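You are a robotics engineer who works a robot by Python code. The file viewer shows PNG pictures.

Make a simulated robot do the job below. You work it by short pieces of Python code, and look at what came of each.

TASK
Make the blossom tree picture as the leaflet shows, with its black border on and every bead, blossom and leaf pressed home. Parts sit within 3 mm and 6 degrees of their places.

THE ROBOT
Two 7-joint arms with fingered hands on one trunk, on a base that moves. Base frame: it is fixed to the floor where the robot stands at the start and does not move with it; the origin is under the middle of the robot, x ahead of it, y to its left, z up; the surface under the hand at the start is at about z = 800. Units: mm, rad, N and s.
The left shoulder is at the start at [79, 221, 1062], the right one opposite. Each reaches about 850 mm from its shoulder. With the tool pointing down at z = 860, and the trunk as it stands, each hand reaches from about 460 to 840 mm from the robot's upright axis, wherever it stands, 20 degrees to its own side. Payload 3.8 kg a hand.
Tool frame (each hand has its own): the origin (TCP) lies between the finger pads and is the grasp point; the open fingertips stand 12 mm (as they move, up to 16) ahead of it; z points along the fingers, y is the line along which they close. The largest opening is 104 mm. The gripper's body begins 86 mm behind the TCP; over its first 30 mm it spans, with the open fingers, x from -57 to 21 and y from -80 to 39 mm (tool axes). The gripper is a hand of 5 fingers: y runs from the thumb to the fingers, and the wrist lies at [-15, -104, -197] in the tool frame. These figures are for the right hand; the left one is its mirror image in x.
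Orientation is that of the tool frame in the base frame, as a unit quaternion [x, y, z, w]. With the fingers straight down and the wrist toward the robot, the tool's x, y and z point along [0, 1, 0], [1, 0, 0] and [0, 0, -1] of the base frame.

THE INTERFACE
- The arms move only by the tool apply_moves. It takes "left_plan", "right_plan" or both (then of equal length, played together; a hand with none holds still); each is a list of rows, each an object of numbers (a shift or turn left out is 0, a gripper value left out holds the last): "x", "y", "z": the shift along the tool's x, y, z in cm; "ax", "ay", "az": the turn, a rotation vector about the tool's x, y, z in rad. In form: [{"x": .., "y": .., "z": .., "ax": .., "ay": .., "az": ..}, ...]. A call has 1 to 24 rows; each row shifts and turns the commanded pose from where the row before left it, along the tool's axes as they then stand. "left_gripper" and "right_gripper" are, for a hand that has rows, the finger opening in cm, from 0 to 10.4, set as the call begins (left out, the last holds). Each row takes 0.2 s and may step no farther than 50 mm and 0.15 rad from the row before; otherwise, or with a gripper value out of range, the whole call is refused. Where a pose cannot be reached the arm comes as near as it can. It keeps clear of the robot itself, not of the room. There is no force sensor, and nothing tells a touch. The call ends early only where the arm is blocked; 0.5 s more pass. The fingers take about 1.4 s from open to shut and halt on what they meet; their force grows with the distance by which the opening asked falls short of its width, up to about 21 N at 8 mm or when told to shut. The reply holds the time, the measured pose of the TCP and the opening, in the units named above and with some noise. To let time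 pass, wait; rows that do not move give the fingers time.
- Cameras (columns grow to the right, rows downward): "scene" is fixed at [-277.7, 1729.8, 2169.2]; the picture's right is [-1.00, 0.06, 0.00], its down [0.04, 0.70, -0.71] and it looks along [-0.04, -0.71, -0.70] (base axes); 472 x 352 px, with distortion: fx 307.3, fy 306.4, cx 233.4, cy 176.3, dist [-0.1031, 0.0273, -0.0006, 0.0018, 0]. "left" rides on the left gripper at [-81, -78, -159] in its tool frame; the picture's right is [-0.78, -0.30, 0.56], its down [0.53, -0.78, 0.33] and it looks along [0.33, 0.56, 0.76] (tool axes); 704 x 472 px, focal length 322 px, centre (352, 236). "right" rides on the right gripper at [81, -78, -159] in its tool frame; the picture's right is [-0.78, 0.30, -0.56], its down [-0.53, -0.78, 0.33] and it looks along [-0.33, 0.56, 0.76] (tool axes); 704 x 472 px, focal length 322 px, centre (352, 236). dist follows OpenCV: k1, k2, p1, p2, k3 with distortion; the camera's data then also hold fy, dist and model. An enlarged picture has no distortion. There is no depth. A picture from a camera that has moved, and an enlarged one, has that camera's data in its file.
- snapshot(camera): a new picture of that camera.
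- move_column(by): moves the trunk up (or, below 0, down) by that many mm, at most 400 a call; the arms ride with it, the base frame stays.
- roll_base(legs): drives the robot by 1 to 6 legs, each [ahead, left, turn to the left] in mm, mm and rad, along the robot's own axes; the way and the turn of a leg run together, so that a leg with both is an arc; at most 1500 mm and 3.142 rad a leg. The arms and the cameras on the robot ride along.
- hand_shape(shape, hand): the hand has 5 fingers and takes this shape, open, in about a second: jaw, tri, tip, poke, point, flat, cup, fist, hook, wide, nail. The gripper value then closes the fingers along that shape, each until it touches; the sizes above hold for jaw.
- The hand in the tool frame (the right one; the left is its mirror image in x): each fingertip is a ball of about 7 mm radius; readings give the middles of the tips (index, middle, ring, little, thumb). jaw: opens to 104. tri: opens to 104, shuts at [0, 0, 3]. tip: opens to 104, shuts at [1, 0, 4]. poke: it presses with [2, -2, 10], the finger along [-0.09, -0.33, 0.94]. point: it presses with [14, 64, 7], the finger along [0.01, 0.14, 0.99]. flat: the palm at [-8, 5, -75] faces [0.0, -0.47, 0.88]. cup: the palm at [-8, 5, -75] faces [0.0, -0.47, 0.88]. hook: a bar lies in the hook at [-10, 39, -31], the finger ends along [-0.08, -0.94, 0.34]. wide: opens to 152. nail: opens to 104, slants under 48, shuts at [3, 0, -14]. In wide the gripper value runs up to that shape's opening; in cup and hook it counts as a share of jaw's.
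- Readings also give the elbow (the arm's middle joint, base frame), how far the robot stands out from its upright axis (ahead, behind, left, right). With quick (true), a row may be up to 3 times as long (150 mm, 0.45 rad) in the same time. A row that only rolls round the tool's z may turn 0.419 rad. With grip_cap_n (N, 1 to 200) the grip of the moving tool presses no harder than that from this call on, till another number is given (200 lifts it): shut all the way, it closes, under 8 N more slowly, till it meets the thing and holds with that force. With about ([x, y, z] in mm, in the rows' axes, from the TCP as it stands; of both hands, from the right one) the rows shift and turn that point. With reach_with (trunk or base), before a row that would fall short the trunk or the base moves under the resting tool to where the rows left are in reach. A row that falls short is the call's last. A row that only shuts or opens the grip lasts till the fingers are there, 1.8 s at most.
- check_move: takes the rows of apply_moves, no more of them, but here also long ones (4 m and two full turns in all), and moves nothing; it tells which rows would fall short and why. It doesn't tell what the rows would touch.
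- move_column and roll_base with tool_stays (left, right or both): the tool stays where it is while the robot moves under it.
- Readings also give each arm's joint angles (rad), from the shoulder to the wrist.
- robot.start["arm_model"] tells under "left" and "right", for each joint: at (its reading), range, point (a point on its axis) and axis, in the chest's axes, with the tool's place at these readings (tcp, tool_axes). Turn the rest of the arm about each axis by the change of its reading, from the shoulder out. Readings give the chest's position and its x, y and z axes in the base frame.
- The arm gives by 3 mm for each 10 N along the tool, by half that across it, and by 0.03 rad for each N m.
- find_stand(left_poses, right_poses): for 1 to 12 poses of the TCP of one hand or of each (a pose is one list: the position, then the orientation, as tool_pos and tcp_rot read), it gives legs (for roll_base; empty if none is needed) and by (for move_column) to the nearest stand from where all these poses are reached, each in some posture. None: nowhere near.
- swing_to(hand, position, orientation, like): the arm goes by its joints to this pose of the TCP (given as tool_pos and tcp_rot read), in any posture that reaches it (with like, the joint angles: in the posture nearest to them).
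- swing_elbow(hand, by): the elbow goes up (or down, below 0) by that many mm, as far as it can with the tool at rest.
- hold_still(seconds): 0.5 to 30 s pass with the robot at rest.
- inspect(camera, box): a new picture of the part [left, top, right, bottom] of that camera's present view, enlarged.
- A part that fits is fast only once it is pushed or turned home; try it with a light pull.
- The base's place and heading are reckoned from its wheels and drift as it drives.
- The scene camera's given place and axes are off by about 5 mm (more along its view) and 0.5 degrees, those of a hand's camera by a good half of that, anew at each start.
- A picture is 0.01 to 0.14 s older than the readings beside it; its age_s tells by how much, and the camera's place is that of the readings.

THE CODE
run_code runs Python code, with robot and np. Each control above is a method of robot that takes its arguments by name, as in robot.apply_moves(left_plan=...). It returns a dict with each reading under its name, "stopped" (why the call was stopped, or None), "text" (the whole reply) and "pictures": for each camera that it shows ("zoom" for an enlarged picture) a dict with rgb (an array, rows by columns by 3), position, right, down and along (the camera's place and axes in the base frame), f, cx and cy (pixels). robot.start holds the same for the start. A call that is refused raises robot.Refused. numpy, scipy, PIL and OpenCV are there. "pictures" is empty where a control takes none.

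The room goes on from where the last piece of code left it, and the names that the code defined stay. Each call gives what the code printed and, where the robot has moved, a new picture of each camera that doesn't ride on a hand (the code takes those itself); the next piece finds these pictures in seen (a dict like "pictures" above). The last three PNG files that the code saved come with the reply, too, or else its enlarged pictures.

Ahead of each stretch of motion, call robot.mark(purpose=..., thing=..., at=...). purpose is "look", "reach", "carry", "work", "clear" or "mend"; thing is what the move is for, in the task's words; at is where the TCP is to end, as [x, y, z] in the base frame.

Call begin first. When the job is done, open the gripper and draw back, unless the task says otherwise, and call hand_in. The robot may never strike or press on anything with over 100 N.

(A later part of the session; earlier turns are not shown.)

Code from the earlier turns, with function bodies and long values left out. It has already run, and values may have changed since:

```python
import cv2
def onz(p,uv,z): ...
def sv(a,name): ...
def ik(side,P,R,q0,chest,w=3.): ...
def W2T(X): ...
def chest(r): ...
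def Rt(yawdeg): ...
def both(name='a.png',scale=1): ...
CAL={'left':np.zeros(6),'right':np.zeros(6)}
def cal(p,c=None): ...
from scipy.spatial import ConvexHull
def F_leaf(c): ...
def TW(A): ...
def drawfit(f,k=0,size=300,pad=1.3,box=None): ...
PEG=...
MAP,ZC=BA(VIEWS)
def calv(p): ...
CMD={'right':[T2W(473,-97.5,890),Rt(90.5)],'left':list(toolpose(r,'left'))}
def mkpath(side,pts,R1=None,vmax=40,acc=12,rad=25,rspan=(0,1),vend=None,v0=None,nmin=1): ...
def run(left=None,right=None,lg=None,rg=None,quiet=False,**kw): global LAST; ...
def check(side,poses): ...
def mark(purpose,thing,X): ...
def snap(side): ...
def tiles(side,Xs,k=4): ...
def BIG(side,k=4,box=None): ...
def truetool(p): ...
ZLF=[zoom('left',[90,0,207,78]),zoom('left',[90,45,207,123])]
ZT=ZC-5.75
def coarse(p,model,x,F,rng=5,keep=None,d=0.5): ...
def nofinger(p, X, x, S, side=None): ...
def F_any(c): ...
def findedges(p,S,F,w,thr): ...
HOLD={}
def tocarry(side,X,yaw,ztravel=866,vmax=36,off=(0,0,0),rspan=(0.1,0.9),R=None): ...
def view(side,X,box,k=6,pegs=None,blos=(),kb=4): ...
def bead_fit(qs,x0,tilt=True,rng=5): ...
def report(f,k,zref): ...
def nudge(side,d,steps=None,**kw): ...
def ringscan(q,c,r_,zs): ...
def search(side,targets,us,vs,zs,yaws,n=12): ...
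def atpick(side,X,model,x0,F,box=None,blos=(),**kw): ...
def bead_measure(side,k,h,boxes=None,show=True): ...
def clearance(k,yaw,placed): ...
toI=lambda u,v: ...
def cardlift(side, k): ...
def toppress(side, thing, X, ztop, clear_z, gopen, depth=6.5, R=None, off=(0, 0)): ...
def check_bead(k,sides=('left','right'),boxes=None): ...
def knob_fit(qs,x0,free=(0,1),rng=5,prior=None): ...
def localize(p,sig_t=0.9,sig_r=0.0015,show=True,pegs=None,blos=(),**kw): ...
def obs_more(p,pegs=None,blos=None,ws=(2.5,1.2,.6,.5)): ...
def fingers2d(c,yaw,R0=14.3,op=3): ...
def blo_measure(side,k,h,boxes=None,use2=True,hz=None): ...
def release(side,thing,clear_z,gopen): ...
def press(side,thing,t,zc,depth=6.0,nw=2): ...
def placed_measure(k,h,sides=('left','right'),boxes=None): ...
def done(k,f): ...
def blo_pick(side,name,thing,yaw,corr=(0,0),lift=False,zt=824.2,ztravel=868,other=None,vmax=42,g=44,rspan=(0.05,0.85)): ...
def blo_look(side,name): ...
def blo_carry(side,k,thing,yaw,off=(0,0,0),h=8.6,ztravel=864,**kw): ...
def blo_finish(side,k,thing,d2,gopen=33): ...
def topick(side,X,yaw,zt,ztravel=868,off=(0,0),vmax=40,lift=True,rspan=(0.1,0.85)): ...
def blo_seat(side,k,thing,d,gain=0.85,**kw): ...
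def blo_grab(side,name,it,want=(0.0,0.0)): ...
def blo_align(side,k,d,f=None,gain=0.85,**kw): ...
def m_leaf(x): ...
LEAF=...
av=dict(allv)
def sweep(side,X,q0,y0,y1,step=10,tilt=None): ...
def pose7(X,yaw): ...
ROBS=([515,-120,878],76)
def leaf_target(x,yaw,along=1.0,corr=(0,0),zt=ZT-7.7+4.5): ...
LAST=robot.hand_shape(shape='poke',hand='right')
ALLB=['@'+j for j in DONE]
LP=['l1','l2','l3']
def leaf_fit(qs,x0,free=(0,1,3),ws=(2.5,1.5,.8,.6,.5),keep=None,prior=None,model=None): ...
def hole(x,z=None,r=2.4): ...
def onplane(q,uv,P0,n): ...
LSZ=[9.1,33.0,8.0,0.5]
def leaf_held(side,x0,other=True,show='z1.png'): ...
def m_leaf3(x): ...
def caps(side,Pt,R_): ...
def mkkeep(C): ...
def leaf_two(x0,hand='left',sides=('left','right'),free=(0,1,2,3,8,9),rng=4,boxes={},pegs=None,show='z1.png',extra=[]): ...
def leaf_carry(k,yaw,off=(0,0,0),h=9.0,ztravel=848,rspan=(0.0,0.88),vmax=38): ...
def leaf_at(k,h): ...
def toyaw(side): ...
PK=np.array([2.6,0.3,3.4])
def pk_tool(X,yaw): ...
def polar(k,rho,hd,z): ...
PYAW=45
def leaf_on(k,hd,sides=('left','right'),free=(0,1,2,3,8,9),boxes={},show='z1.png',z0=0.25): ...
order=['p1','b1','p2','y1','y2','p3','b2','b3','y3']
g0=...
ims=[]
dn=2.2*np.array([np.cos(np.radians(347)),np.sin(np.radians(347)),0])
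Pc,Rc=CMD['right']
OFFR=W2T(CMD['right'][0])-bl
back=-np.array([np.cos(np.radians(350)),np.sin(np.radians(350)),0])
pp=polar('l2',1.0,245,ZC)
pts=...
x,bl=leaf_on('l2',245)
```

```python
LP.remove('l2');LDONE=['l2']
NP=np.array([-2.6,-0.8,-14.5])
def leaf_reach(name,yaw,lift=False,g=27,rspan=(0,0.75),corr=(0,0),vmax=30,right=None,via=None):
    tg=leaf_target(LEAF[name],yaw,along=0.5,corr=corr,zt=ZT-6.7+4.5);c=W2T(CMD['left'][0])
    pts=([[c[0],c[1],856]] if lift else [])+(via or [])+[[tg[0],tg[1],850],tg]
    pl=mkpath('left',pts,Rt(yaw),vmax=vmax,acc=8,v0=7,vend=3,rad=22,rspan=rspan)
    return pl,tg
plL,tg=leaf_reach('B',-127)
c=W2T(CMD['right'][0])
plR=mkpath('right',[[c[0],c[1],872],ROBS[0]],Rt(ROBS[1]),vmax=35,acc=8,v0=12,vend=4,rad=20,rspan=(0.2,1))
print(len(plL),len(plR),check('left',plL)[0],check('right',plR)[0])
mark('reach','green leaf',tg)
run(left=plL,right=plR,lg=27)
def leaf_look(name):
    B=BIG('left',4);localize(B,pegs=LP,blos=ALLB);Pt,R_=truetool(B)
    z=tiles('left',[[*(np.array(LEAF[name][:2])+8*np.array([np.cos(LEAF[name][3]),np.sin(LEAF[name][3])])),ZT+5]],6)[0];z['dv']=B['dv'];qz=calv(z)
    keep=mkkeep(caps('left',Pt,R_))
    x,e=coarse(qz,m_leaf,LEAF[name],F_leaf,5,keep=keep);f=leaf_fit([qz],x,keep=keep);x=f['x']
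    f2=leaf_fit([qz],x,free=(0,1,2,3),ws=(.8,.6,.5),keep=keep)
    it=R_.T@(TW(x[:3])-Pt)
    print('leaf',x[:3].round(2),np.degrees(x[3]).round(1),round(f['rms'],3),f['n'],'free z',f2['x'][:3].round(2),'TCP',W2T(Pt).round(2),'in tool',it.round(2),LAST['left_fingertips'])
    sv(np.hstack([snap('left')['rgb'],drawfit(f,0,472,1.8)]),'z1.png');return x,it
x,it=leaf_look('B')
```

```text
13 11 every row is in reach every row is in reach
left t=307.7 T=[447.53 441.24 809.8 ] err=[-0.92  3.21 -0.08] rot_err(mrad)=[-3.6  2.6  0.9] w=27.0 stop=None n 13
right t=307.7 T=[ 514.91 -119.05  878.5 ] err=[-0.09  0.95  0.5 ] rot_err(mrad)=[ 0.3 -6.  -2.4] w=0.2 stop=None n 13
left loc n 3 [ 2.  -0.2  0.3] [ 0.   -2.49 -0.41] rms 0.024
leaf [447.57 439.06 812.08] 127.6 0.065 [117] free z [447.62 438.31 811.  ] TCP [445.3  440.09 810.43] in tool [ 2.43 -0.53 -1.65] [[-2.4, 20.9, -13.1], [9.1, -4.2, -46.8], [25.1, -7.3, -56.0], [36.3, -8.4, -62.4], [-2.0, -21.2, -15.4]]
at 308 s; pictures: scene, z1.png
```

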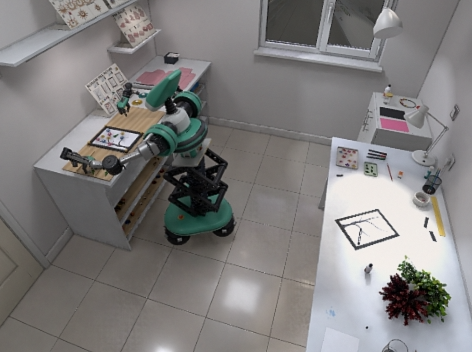

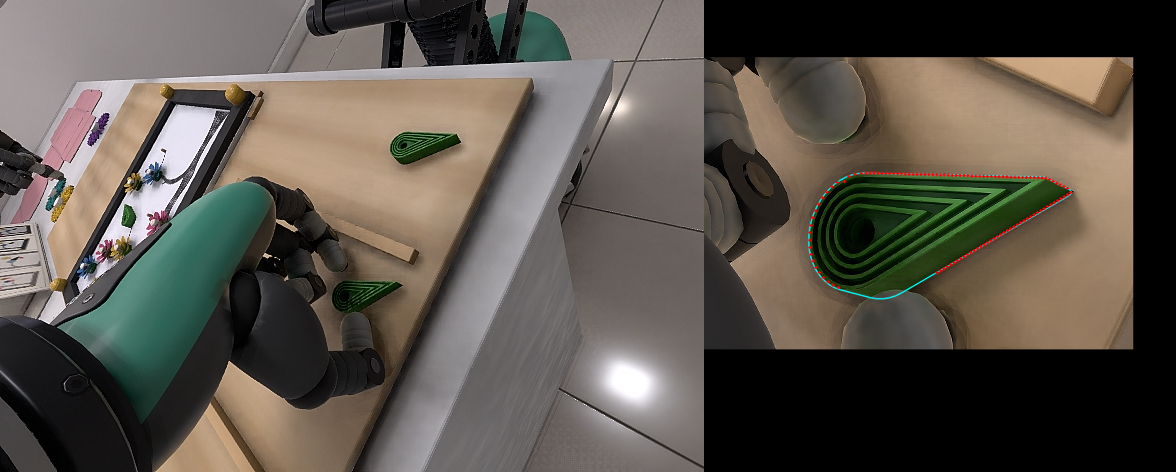

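```python
B=BIG('left',4,(0,0,528,472));localize(B,pegs=LP,blos=ALLB)
z=tiles('left',[[348,437,ZT+4]],6)[0];z['dv']=B['dv'];qz=calv(z)
fC=leaf_fit([qz,calv(av[0])],LEAF['C']);print('C',fC['x'][:3].round(2),np.degrees(fC['x'][3]),fC['rms'],fC['n']);LEAF['C']=fC['x']
for px in [(413,250),(419,256),(325,214),(533,78),(400,82)]: print(px,W2T(onz(cal(snap('left'),CAL['left']+B['dv']),np.array(px,float),ZT+7 if px[1]>200 else ZT)).round(1))
def leaf_pinch(it,want=(-2.2,-1.2),extra=0.9):
    Pc,Rc=CMD['left'];d=np.array([it[0]-want[0],it[1]-want[1],0]);dz=it[2]+6.7+extra
    run(left=[(Pc+Rc@(d*s+[0,0,dz*t]),Rc) for s,t in((0.9,0.45),(1,0.9),(1,1),(1,1))],lg=0,grip_cap_n=5)
leaf_pinch(it)
x,h,rel_=leaf_held('left',x)
```

```text
left loc n 14 [ 1.6  0.3 -1.4] [-0.16 -2.98 -0.31] rms 0.078
C [349.91 427.97 812.08] 108.69238393787525 0.09478123890663533 [156, 77]
(413, 250) [407.9 465.3 819.1]
(419, 256) [409.6 470.  819.1]
(325, 214) [407.4 393.  819.1]
(533, 78) [297.1 481.5 812.1]
(400, 82) [298.7 393.2 812.1]
left t=309.0 T=[450.65 436.18 803.8 ] err=[-1.1   1.47 -0.13] rot_err(mrad)=[-3.6  2.6  0.9] w=13.4 stop=None n 4
left loc n 3 [ 1.6 -0.1  0.4] [-0.05 -2.87  0.04] rms 0.037
leaf [447.28 438.97 812.08] heading 128.7 rel -104.3 rms 0.042 inl 0.83 in tool [-2.73 -1.33 -7.64] TCP [448.64 436.24 804.45] [[-3.1, 12.9, -13.7], [9.7, -2.9, -51.2], [24.0, -6.7, -59.0], [36.7, -8.0, -65.5], [-2.9, -14.9, -16.6]]
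at 309 s; pictures: scene, z1.png
```

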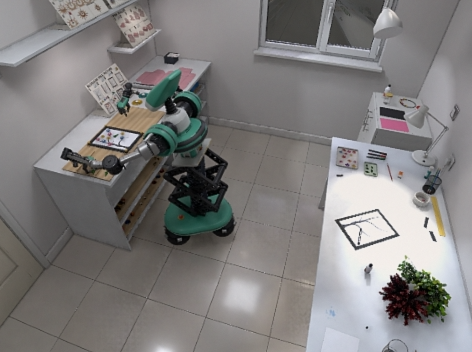

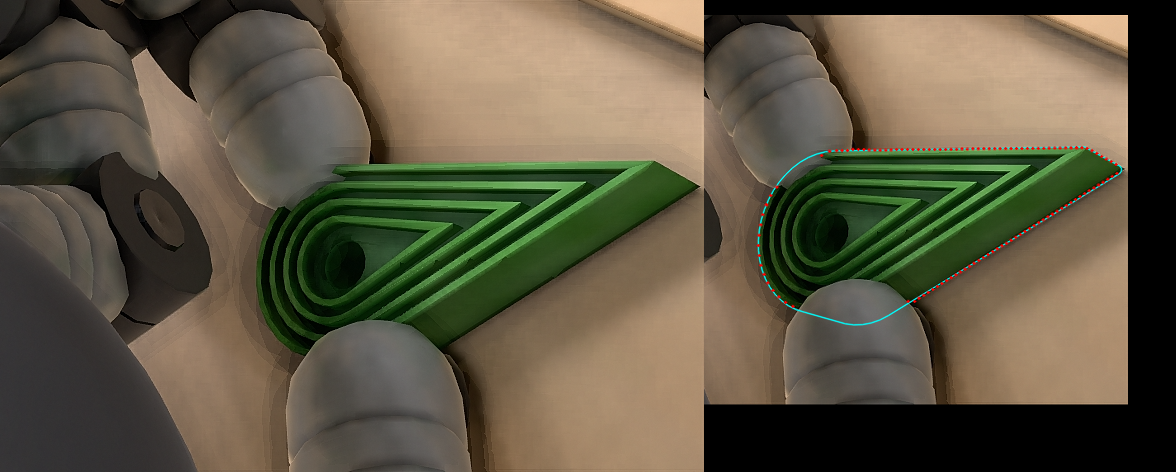

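```python
HOLD['left']=np.array([-2.4,-1.1,-6.9]);RELH=-104.0
x,d=leaf_carry('l3',245.3-RELH-360,off=(0.3,-0.3,0.6),rspan=(0.08,0.88))
both()
```

```text
left t=313.8 T=[408.01  65.19 820.3 ] err=[-2.17  1.49 -0.23] rot_err(mrad)=[-4.1 -1.7 -2.5] w=12.7 stop=None n 23
left loc n 6 [-1.5  0.8 -1. ] [ 0.88 -0.91 -0.25] rms 0.046
right loc n 11 [ 0.7  0.4 -1.8] [-0.18  0.07  0.4 ] rms 0.045
   left alone [406.98  62.24 827.83] -115.6 rms 0.026 [103]
   right alone [407.33  63.21 827.83] -116.5 rms 0.059 [95]
leaf [406.47  62.45] bottom over card 10.19 heading -115.2 tilts [-3.1  1.2] rms 0.041 [102, 108] miss [0.37 0.37]
in tool [-2.45 -1.9  -7.09] TCP [408.8   64.49 820.93] [[-2.7, 11.9, -12.2], [7.9, -1.6, -58.0], [25.2, -5.4, -63.9], [37.4, -5.6, -68.9], [-2.8, -15.1, -15.2]]
hole-peg [-1.89  0.62 10.19]
at 314 s; pictures: scene, z1.png, a.png
```

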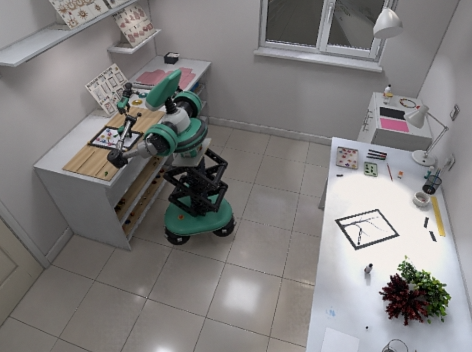

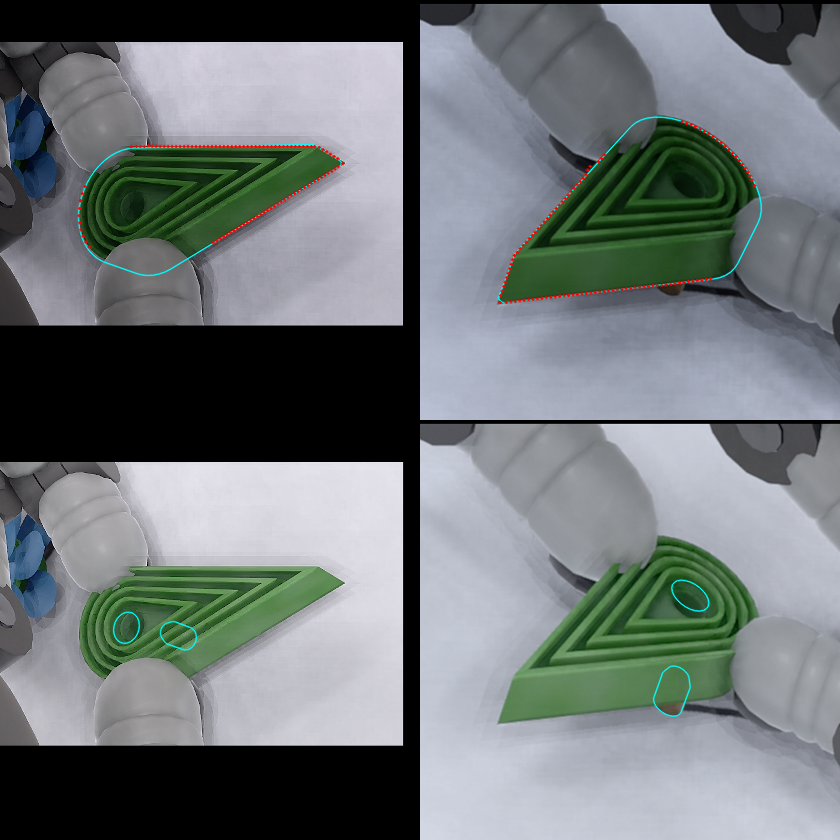

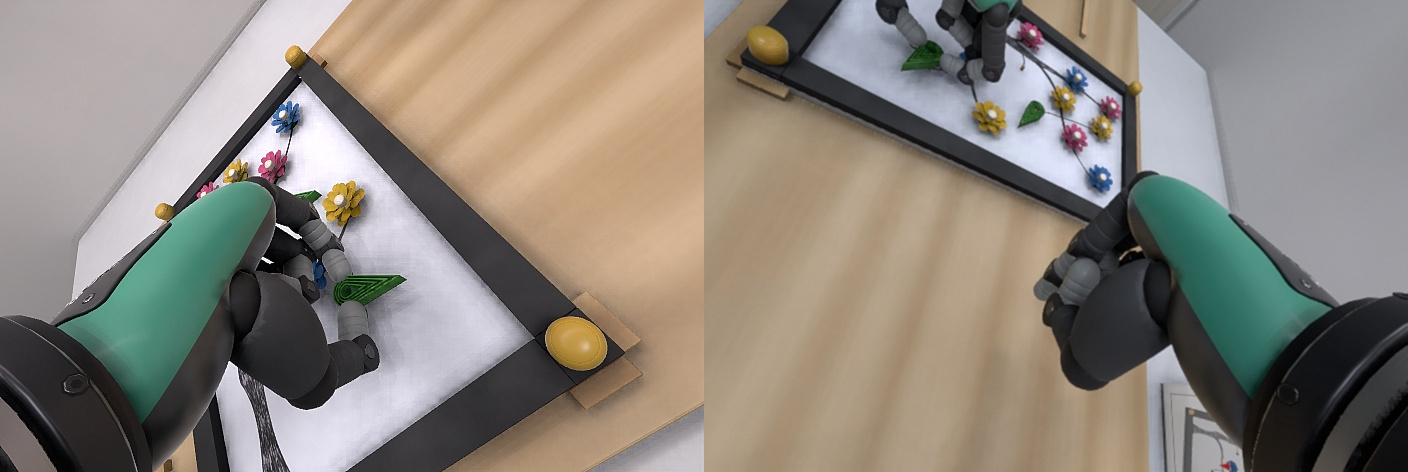

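```python
HOLD['left']=np.array([-2.45,-1.9,-7.1]);RELH=-104.5
nudge('left',[-0.85*d[0],-0.85*d[1],0],steps=[-1.6,-2.9])
x,d=leaf_at('l3',7.3)
```

```text
left t=314.5 T=[410.38  64.73 817.  ] err=[-1.4   1.57 -0.63] rot_err(mrad)=[-1.3 -1.5  2. ] w=12.7 stop=None n 2
left loc n 6 [-0.1  0.5 -1.4] [ 0.07 -0.07 -1.7 ] rms 0.038
right loc n 11 [ 0.7  0.3 -1.7] [-0.16  0.09  0.39] rms 0.039
   left alone [407.97  62.44 824.58] -115.5 rms 0.022 [103]
   right alone [408.36  63.37 824.58] -116.4 rms 0.059 [94]
leaf [407.5   62.67] bottom over card 6.85 heading -115.1 tilts [-3.1  1.2] rms 0.041 [102, 109] miss [0.37 0.37]
in tool [-2.5  -1.97 -7.2 ] TCP [409.9   64.75 817.47] [[-2.7, 11.9, -12.2], [7.9, -1.6, -58.0], [25.2, -5.4, -63.9], [37.4, -5.6, -68.9], [-2.8, -15.1, -15.2]]
hole-peg [-0.85  0.84  6.85]
at 315 s; pictures: scene, z1.png
```

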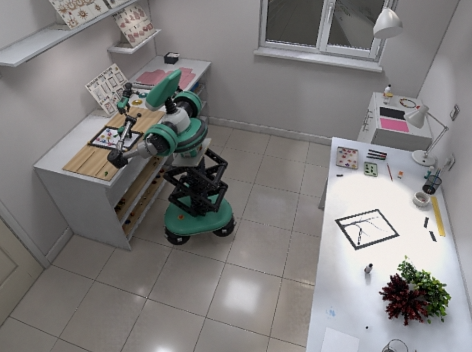

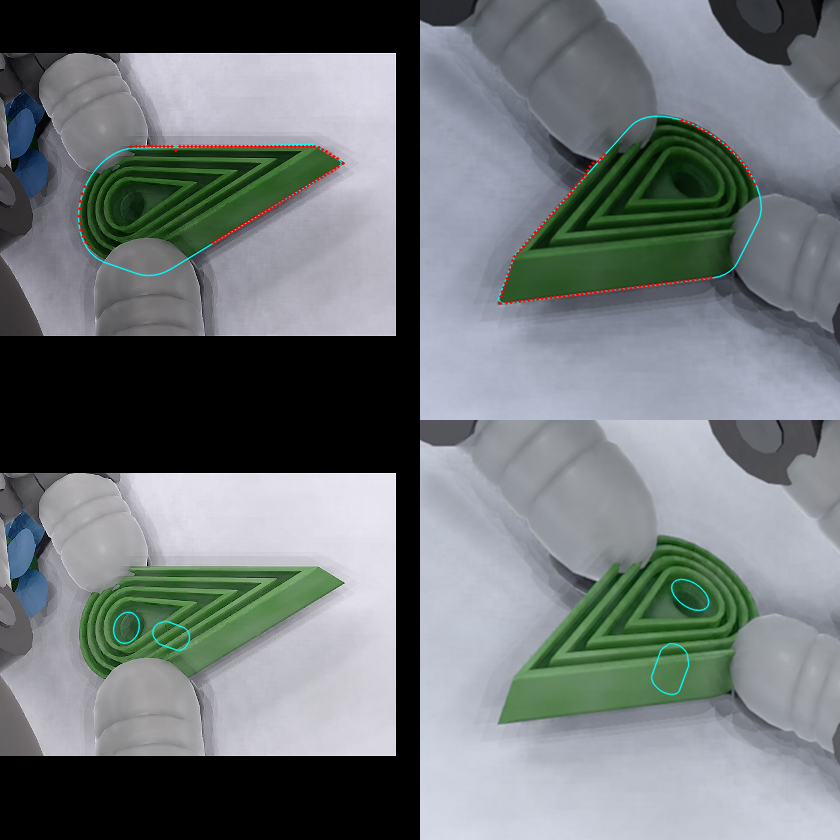

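```python
nudge('left',[1.15,-1.15,0],steps=[0,-1.3,-3,-4.4])
x,d=leaf_at('l3',2.4)
```

```text
left t=315.7 T=[411.57  63.45 812.5 ] err=[-1.36  1.43 -0.73] rot_err(mrad)=[-2.8 -0.2 -2.5] w=12.7 stop=None n 4
left loc n 7 [-1.5  0.9 -1.1] [-0.11  0.06 -0.27] rms 0.042
right loc n 11 [ 0.2  0.4 -1.1] [-0.48 -0.43  0.58] rms 0.044
   left alone [408.65  61.   819.99] -117.3 rms 0.013 [96]
   right alone [408.71  62.01 819.99] -114.7 rms 0.026 [99]
leaf [408.46  61.97] bottom over card 2.45 heading -115.7 tilts [-4.2 -2.4] rms 0.05 [105, 109] miss [0.3 0.3]
in tool [-1.95 -2.05 -7.39] TCP [410.83  63.49 812.89] [[-2.7, 11.9, -12.2], [7.9, -1.6, -58.0], [25.2, -5.4, -63.9], [37.4, -5.6, -68.9], [-2.8, -15.1, -15.2]]
hole-peg [0.11 0.14 2.45]
at 316 s; pictures: scene, z1.png
```

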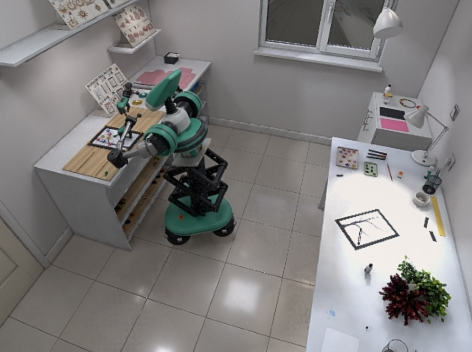

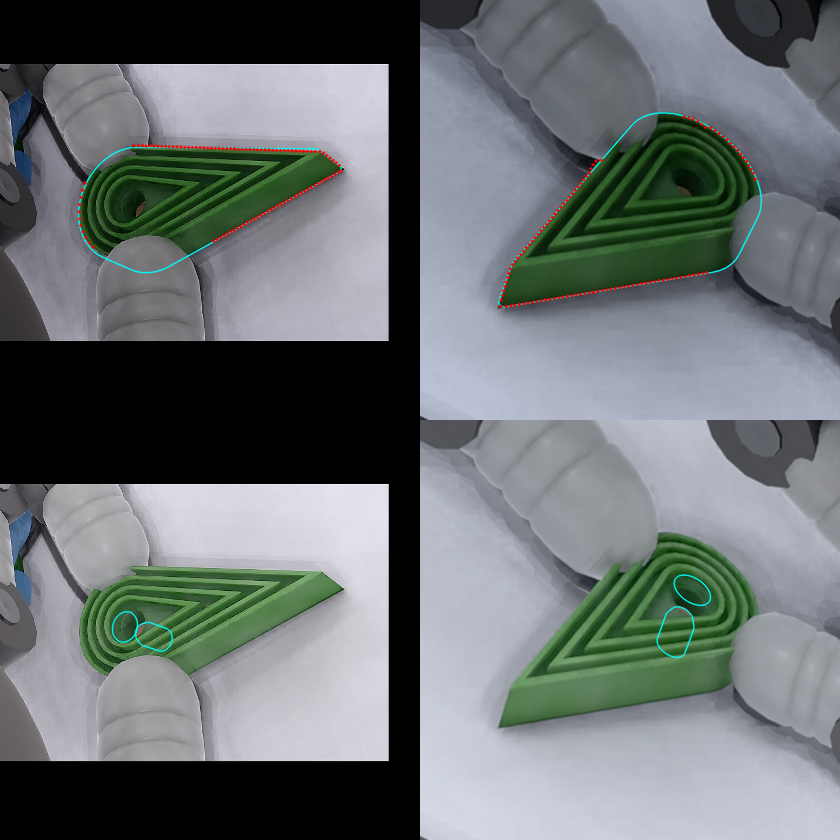

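```python
nudge('left',[0,0,0],steps=[-1.2])
Pc,Rc=CMD['left'];c=W2T(Pc)
mark('clear','green leaf',[c[0],c[1],856])
run(left=[(Pc,Rc),(TW(c+[0,0,0.8]),Rc)],lg=27,grip_cap_n=200)
plL,tg=leaf_reach('C',-173,lift=True,rspan=(0.07,0.93),corr=(1.5,-1.5),vmax=36)
print(len(plL),check('left',plL))
OFFR=np.array([2.3,-2.0,3.5])
print(OFFR,W2T(Rt(PYAW)@PK))
tr=polar('l3',1.0,245,ZC+21)+OFFR
plR=mkpath('right',[[tr[0],tr[1],868],tr],Rt(PYAW),vmax=32,acc=8,v0=8,vend=3,rad=22,rspan=(0,0.85))
plR=[tuple(CMD['right'])]*7+plR
print([ (round(W2T(a[0])[1]),round(W2T(b[0])[1])) for a,b in zip(plL,plR)])
q=np.array(LAST['left_joint angles'])
for P_,R_ in plL[::3]+[plL[-1]]:
    q,e,m,pts=ik('left',P_,R_,q,chest(LAST));print(W2T(P_).round(),round(e,1),q.round(2),m.min().round(2))
sv(snap('right')['rgb'],'a.png')
```

```text
left t=316.2 T=[411.4   63.92 811.  ] err=[-1.53  1.91 -1.03] rot_err(mrad)=[-4.3  1.1 -2.5] w=12.7 stop=None n 1
left t=317.9 T=[412.59  62.32 812.8 ] err=[-0.34  0.3  -0.03] rot_err(mrad)=[-4.3  1.1 -2.5] w=27.6 stop=None n 2
27 ['every row is in reach', 'left fingertips at the last pose, as now bent (base frame): [[449.0, 295.0, 824.0], [471.0, 280.0, 857.0], [470.0, 263.0, 866.0], [469.0, 252.0, 872.0], [491.0, 286.0, 825.0]]']
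[ 2.3 -2.   3.5] [-1.6263456   2.05060967 -3.4       ]
[(62, -120), (62, -120), (62, -120), (68, -120), (86, -120), (105, -120), (124, -120), (143, -113), (162, -100), (180, -80), (199, -54), (218, -27), (237, -1), (256, 26), (274, 48), (293, 59), (312, 59), (331, 59)]
[413.  62. 817.] 0.0 [ 1.7   0.44 -1.6   1.91  0.82 -1.37  1.37] 0.6
[412.  68. 851.] 0.0 [ 1.78  0.49 -1.58  1.95  0.92 -1.35  1.28] 0.56
[402. 124. 855.] 0.0 [ 1.57  0.76 -1.34  2.05  1.08 -1.16  0.62] 0.46
[393. 180. 854.] 0.0 [ 1.43  0.93 -1.17  2.    1.48 -1.1  -0.13] 0.51
[383. 237. 853.] 0.0 [ 1.4   0.99 -1.1   1.86  1.84 -1.27 -0.8 ] 0.65
[373. 293. 852.] 0.0 [ 1.55  1.02 -1.27  1.69  2.07 -1.51 -1.34] 0.5
[364. 350. 851.] 0.0 [ 1.77  1.01 -1.54  1.57  2.17 -1.74 -1.83] 0.27
[354. 406. 850.] 0.0 [ 1.95  1.   -1.8   1.53  2.12 -1.92 -2.3 ] 0.09
[351. 424. 817.] 0.0 [ 1.92  1.   -1.84  1.52  2.02 -1.91 -2.48] 0.1
[351. 424. 810.] 0.0 [ 1.9   1.   -1.84  1.52  2.01 -1.9  -2.48] 0.11
at 318 s; pictures: scene, a.png
```

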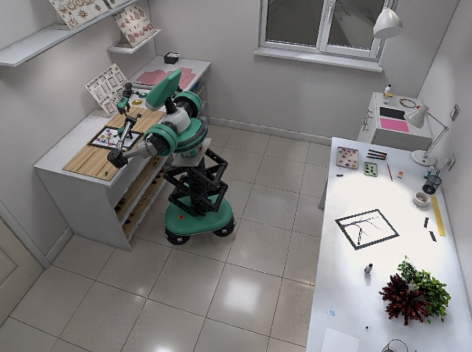

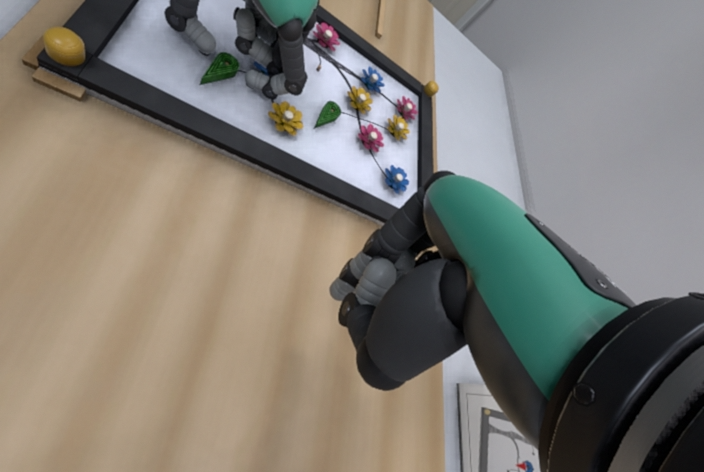

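```python
x=leaf_two([*PEG['l3'][:2],ZC+0.3,np.radians(245),*LSZ],hand=None,pegs=['l1'],show='z2.png');print('hole-peg',(x[:2]-PEG['l3'][:2]).round(2))
x2,_=leaf_on('l2',245,sides=('right',),free=(0,1,3),show='z3.png')
assert abs(np.degrees(x[3])%360-245.3)<3 and x[2]-ZC<1.5
LP.remove('l3');LDONE.append('l3')
mark('reach','green leaf',tg)
run(left=plL,right=plR,lg=27)
x,it=leaf_look('C')
```

```text
left loc n 7 [ 0.9  0.3 -0.4] [-0.3   0.1  -1.09] rms 0.038
right loc n 11 [ 0.3  0.5 -0.9] [-0.62 -0.59  0.28] rms 0.041
   left alone [409.02  61.97 818.13] 248.0 rms 0.066 [141]
   right alone [408.64  62.28 818.13] 248.9 rms 0.083 [143]
leaf [408.62  62.02] bottom over card 0.5 heading -111.5 tilts [-1.3  1. ] rms 0.046 [140, 142] miss [0.03 0.03]
hole-peg [0.27 0.18]
right loc n 11 [ 0.2  0.5 -0.9] [-0.63 -0.59  0.29] rms 0.042
ball [ 511.77 -117.27  874.91] over card 57.07 rho 196.69 at -89.0 true-cmd [-0.17  1.86  0.12]
l2 hole-peg [0.59 1.31] bottom 0.25 heading 245.5 (want 245.3) tilts [0. 0.] rms 0.077 [106] inl 0.7
Traceback (most recent call last):
  File "code182", line 4, in <module>
    assert abs(np.degrees(x[3])%360-245.3)<3 and x[2]-ZC<1.5
           ^^^^^^^^^^^^^^^^^^^^^^^^^^^^^^^^^^^^^^^^^^^^^^^^^
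AssertionError
at 318 s; pictures: z2.png, z3.png
```

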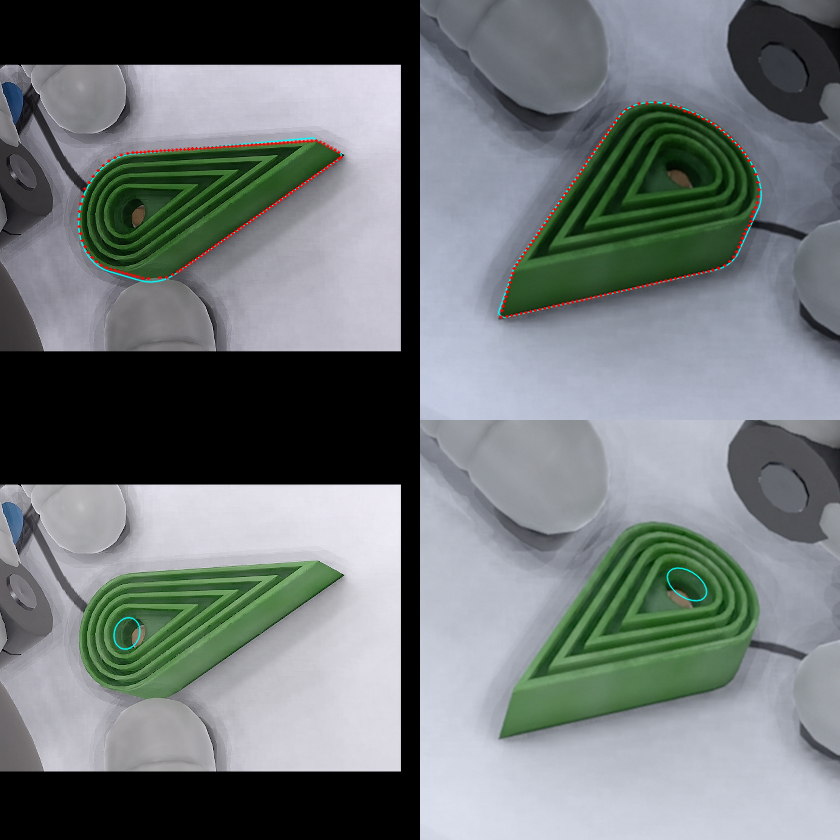

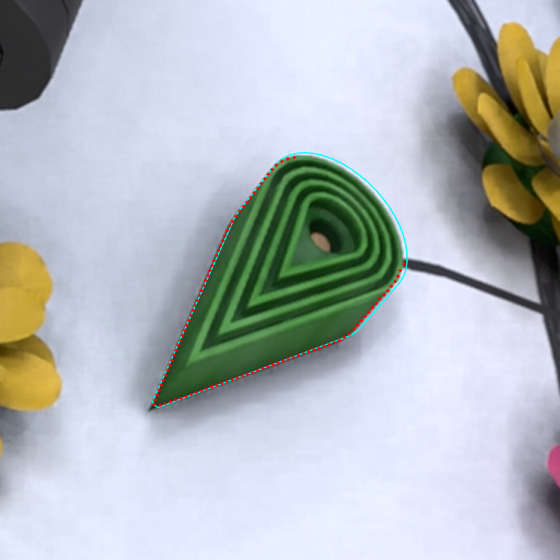

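```python
LP.remove('l3');LDONE.append('l3')
mark('reach','green leaf',tg)
run(left=plL,right=plR,lg=27)
x3,bl=leaf_on('l3',248,sides=('right',),free=(0,1,3),show='z2.png')
x,it=leaf_look('C')
print(LAST['left_joint angles'])
```

```text
left t=324.2 T=[349.89 426.87 809.6 ] err=[-0.89  2.61 -0.28] rot_err(mrad)=[1.1 1.7 4.1] w=27.6 stop=None n 27
right t=324.2 T=[410.96  60.28 841.7 ] err=[ 0.74  1.35 -0.63] rot_err(mrad)=[-0.4 -1.9  2.6] w=0.2 stop=None n 27
right loc n 11 [-1.2 -0.4  1.3] [-0.18  0.13 -0.51] rms 0.044
ball [407.47  61.31 838.65] over card 20.82 rho 1.03 at -149.2 true-cmd [-0.57  0.05 -0.48]
l3 hole-peg [ 0.59 -0.04] bottom 0.25 heading 247.5 (want 245.3) tilts [0. 0.] rms 0.092 [106] inl 0.58
no marks
leaf [351.9  427.76 812.08] 108.8 0.057 [125] free z [352.04 427.87 812.35] TCP [349.36 425.63 810.27] in tool [-1.79 -2.78 -1.82] [[-1.7, 20.5, -14.5], [7.5, -3.7, -47.2], [25.2, -7.7, -56.7], [35.7, -8.0, -61.8], [-2.2, -22.0, -15.3]]
[1.801, 1.021, -1.7, 1.531, 1.96, -1.946, -2.461]
at 324 s; pictures: scene, z2.png, z1.png
```

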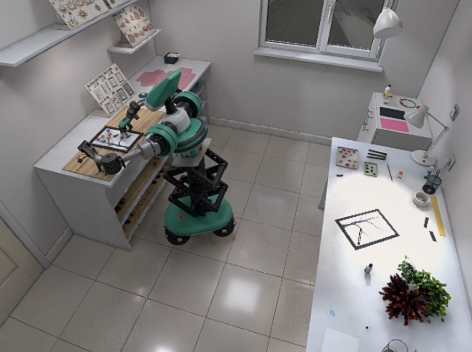

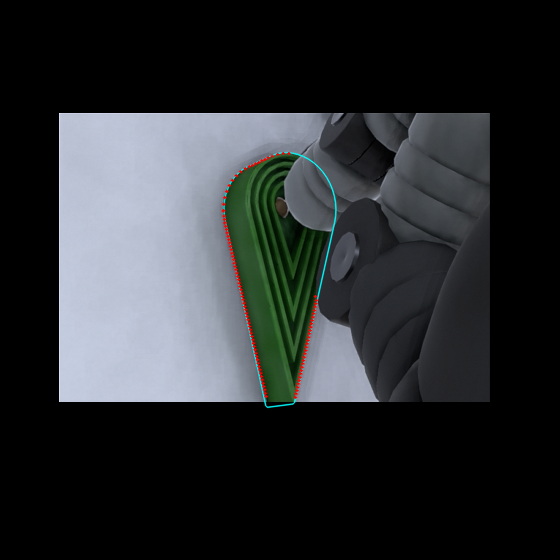

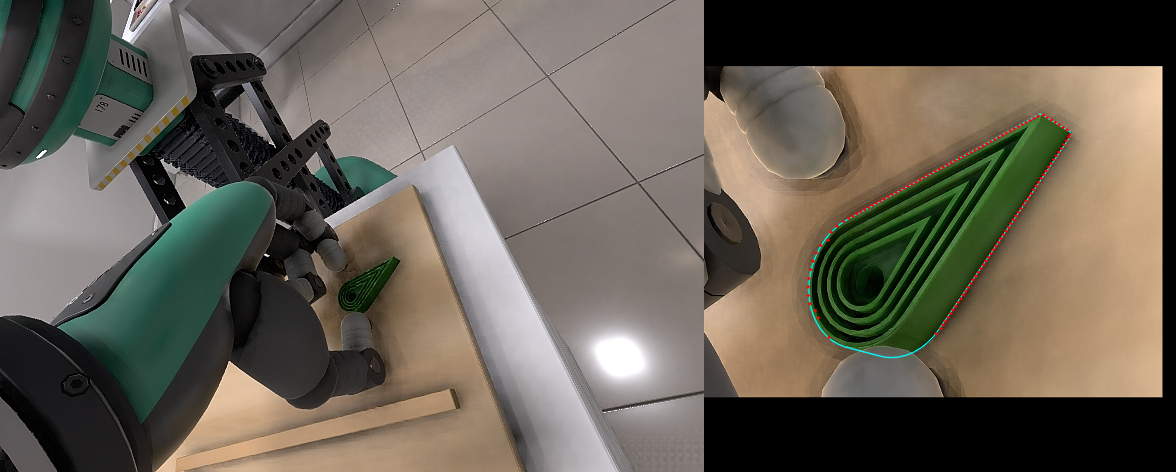

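```python
def poke_down(bl,target,thing):
    dxy=np.array(target[:2])-bl[:2];dz=target[2]-bl[2]
    c=W2T(CMD['right'][0]);mark('work',thing,[c[0]+dxy[0],c[1]+dxy[1],c[2]+dz+6.5])
    nudge('right',[dxy[0],dxy[1],0],steps=[dz*0.33,dz*0.58,dz*0.8,dz]);print(LAST['right_fingertips'])
poke_down(bl,polar('l3',1.5,245,ZC+8.5),'green leaf')
x3,bl=leaf_on('l3',248,sides=('right',),free=(0,1,3),show='z2.png')
mark('reach','green leaf',W2T(CMD['left'][0])-[0,0,5.8])
leaf_pinch(it)
x,h,rel_=leaf_held('left',x)
```

```text
right t=325.2 T=[412.46  59.63 836.5 ] err=[1.98 1.53 6.48] rot_err(mrad)=[ 4.  -9.1  1.5] w=0.2 stop=None n 4
[[2.6, -2.7, 1.2], [-9.7, -3.3, -46.2], [-25.2, -7.6, -55.6], [-36.8, -9.6, -61.1], [5.6, -3.2, -41.3]]
right loc n 11 [-2.2 -2.3 -0.1] [-0.11  1.49 -0.52] rms 0.052
ball [408.25  61.55 832.55] over card 14.72 rho 0.31 at -108.7 true-cmd [-0.06  1.1   5.74]
l3 hole-peg [0.14 0.05] bottom 0.25 heading 248.5 (want 245.3) tilts [0. 0.] rms 0.029 [100] inl 0.5
left t=326.5 T=[349.95 427.31 803.8 ] err=[-2.45  3.27 -0.3 ] rot_err(mrad)=[0.  0.  4.1] w=14.4 stop=None n 4
no marks
leaf [353.31 427.97 812.08] heading 106.0 rel -81.2 rms 0.039 inl 0.82 in tool [-1.64 -1.66 -8.09] TCP [351.86 426.13 803.99] [[-3.4, 12.7, -13.9], [8.4, -3.9, -50.0], [25.3, -7.6, -58.3], [35.9, -8.1, -64.1], [-3.0, -16.4, -16.2]]
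at 326 s; pictures: scene, z2.png, z1.png
```

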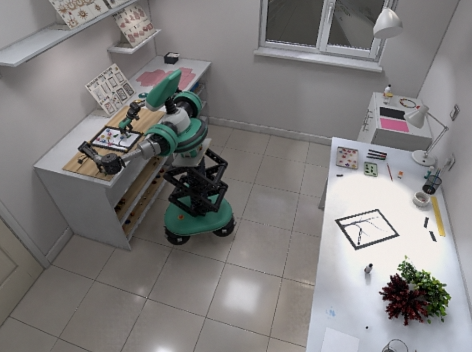

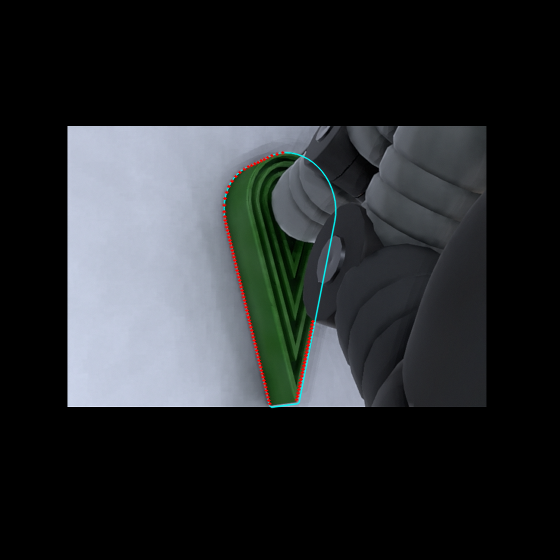

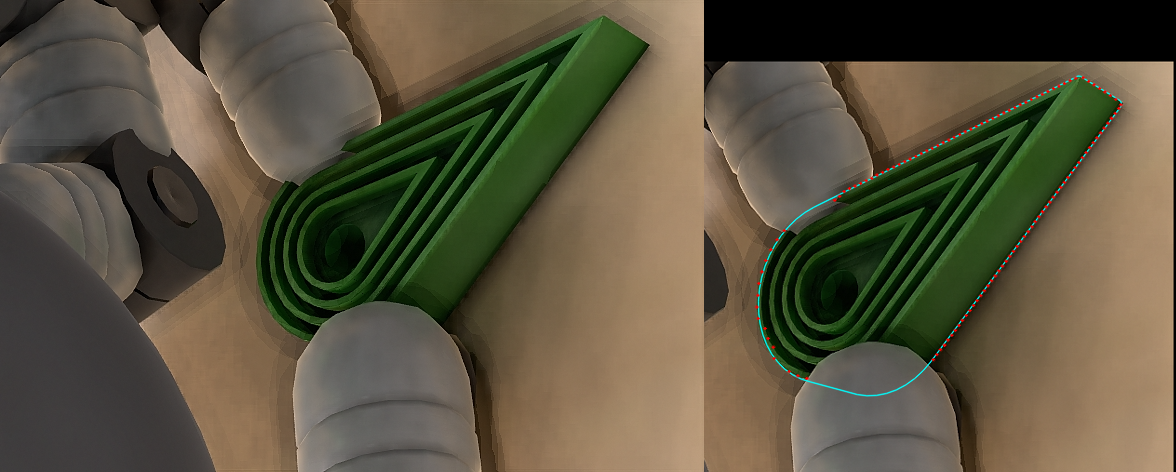

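```python
HOLD['left']=np.array([-1.5,-1.9,-7.4]);RELH=-81.3
yaw=244.0-RELH-360
plL,tg=tocarry('left',[*PEG['l1'][:2],ZC+9],yaw,ztravel=848,off=(1.0,-0.6,0),vmax=38,rspan=(0.05,0.92))
c=W2T(CMD['right'][0])
plR=mkpath('right',[[c[0],c[1],872],ROBS[0]],Rt(ROBS[1]),vmax=35,acc=8,v0=12,vend=4,rad=20,rspan=(0.2,1))
print(len(plL),len(plR),check('right',plR)[0],check('left',plL)[0])
mark('carry','green leaf',tg)
run(left=plL,right=plR)
x,d=leaf_at('l1',9)
both()
```

```text
25 11 every row is in reach every row is in reach
left t=332.3 T=[489.22 129.11 820.  ] err=[-0.7   1.14  0.57] rot_err(mrad)=[-4.   2.   1.1] w=13.4 stop=None n 25
right t=332.3 T=[ 515.9 -120.4  876.1] err=[ 0.9 -0.4 -1.9] rot_err(mrad)=[-1.9 -2.1 -2.4] w=0.2 stop=None n 25
left loc n 9 [-0.1  0.4 -0.2] [ 1.64  0.6  -2.1 ] rms 0.065
right loc n 11 [-2.8 -1.7  0.1] [0.12 0.54 0.29] rms 0.057
   left alone [486.5  128.34 827.67] -114.8 rms 0.033 [105]
   right alone [486.65 128.92 827.67] -114.3 rms 0.051 [79]
leaf [486.51 128.27] bottom over card 10.02 heading -114.9 tilts [ 1.5 -0.1] rms 0.03 [109, 78] miss [0.12 0.12]
in tool [-1.8  -1.12 -7.58] TCP [488.44 129.1  820.26] [[-3.4, 12.7, -13.9], [8.9, -3.3, -56.7], [25.3, -4.7, -64.3], [36.4, -5.8, -69.7], [-3.6, -15.2, -14.6]]
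hole-peg [ 1.000e-02 -1.400e-01  1.002e+01]
at 332 s; pictures: scene, z1.png, a.png
```

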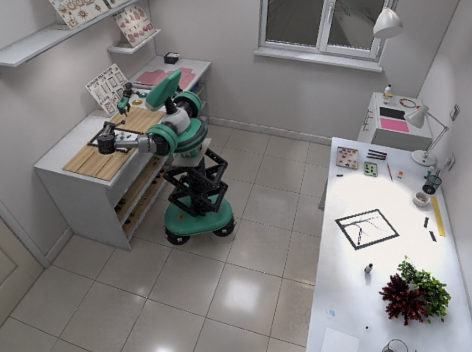

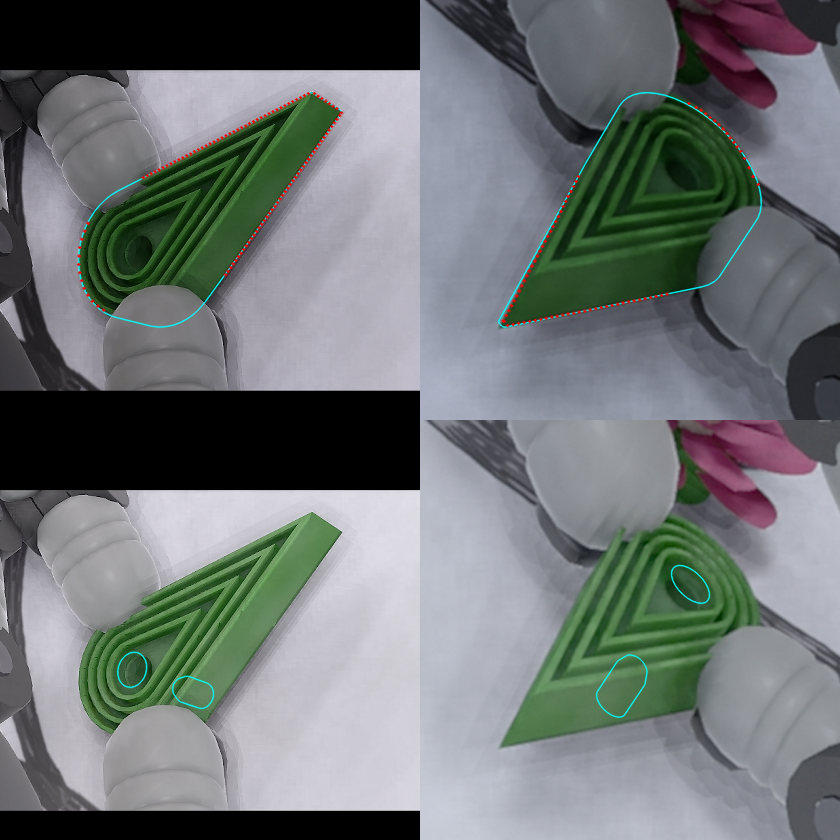

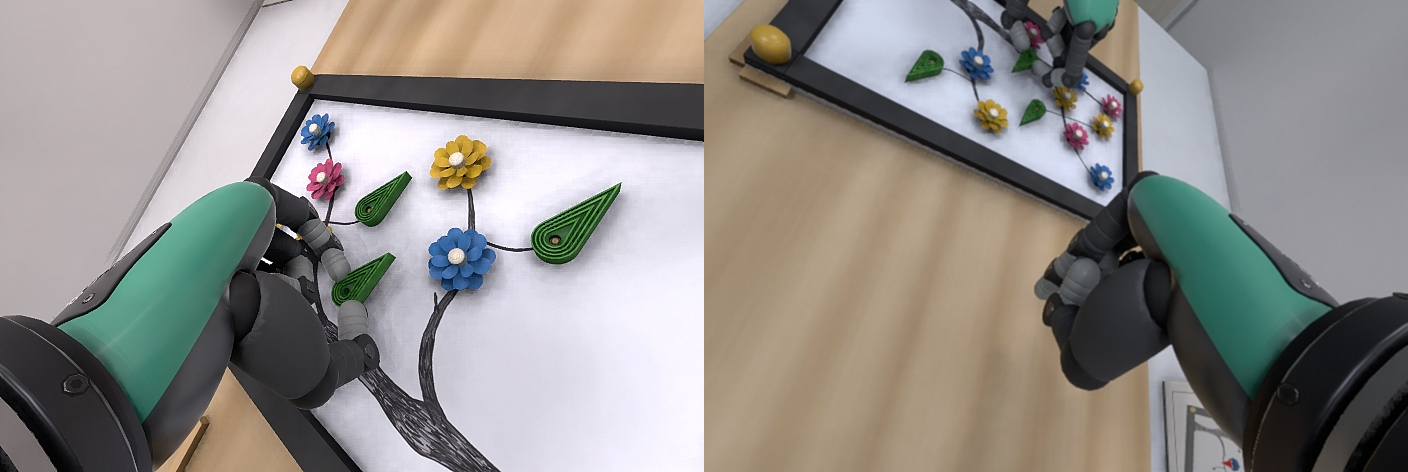

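```python
HOLD['left']=np.array([-1.8,-1.1,-7.6]);RELH=-80.3
nudge('left',[0.1,0,0],steps=[-2,-4,-5.8,-7.4])
x,d=leaf_at('l1',2.6)
```

```text
left t=333.4 T=[488.11 128.94 812.1 ] err=[-1.9   0.98  0.07] rot_err(mrad)=[-4.   2.   1.1] w=13.4 stop=None n 4
left loc n 9 [-1.3 -0.4  1.1] [ 0.41 -0.26 -1.41] rms 0.145
right loc n 11 [-3.  -1.9  0.2] [0.22 0.48 0.21] rms 0.058
   left alone [486.15 128.05 820.37] -116.7 rms 0.031 [107]
   right alone [486.21 128.08 820.37] -114.2 rms 0.059 [78]
leaf [486.17 128.35] bottom over card 2.61 heading -115.0 tilts [-0.1 -2.6] rms 0.046 [107, 90] miss [0.03 0.03]
in tool [-1.33 -1.33 -7.67] TCP [488.01 128.68 812.77] [[-3.4, 12.7, -13.9], [8.9, -3.3, -56.7], [25.3, -4.7, -64.3], [36.4, -5.8, -69.7], [-3.6, -15.2, -14.6]]
hole-peg [-0.33 -0.06  2.61]
at 333 s; pictures: scene, z1.png
```

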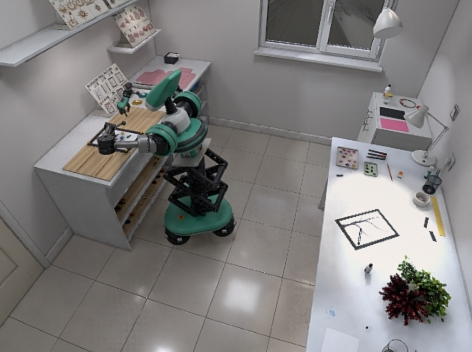

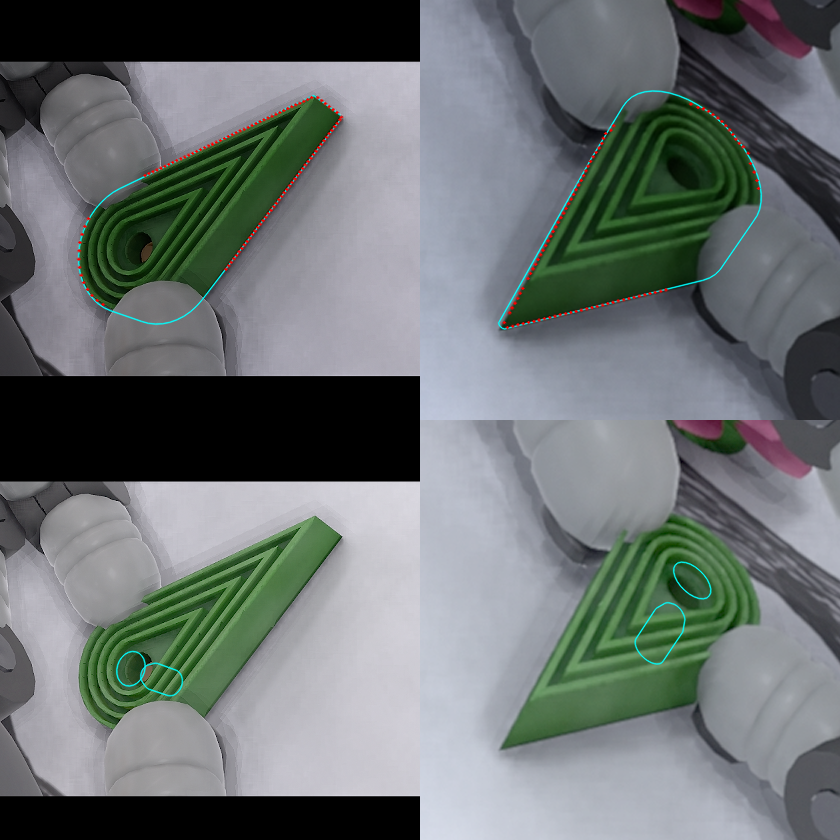

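```python
Pc,Rc=CMD['left'];run(left=[(Pc+[0,0,-1.5],Rt(toyaw('left')-1.5))])
Pc,Rc=CMD['left'];c=W2T(Pc)
mark('clear','green leaf',[c[0],c[1],856])
run(left=[(Pc,Rc),(TW(c+[0,0,0.8]),Rc)],lg=23,grip_cap_n=200)
x=leaf_two([*PEG['l1'][:2],ZC+0.3,np.radians(245),*LSZ],hand=None,pegs=[],show='z2.png');print('hole-peg',(x[:2]-PEG['l1'][:2]).round(2))
```

```text
left t=333.9 T=[488.01 130.17 811.  ] err=[-2.01  2.21  0.47] rot_err(mrad)=[-2.8  0.4  0.1] w=13.4 stop=None n 1
left t=335.6 T=[487.94 130.36 811.1 ] err=[-2.08  2.4  -0.23] rot_err(mrad)=[-2.8  0.4  0.1] w=22.1 stop=None n 2
left loc n 8 [-0.6  1.  -1.1] [ 1.25 -1.09 -1.13] rms 0.065
right loc n 12 [-3.  -1.8  0.3] [0.52 0.78 0.41] rms 0.065
   left alone [486.57 128.62 818.13] 244.6 rms 0.057 [137]
   right alone [486.57 129.52 818.13] 245.3 rms 0.119 [127]
leaf [486.45 128.42] bottom over card 0.64 heading -115.5 tilts [2.9 0.6] rms 0.03 [137, 124] miss [0.1 0.1]
hole-peg [-0.06  0.01]
at 336 s; pictures: scene, z2.png
```

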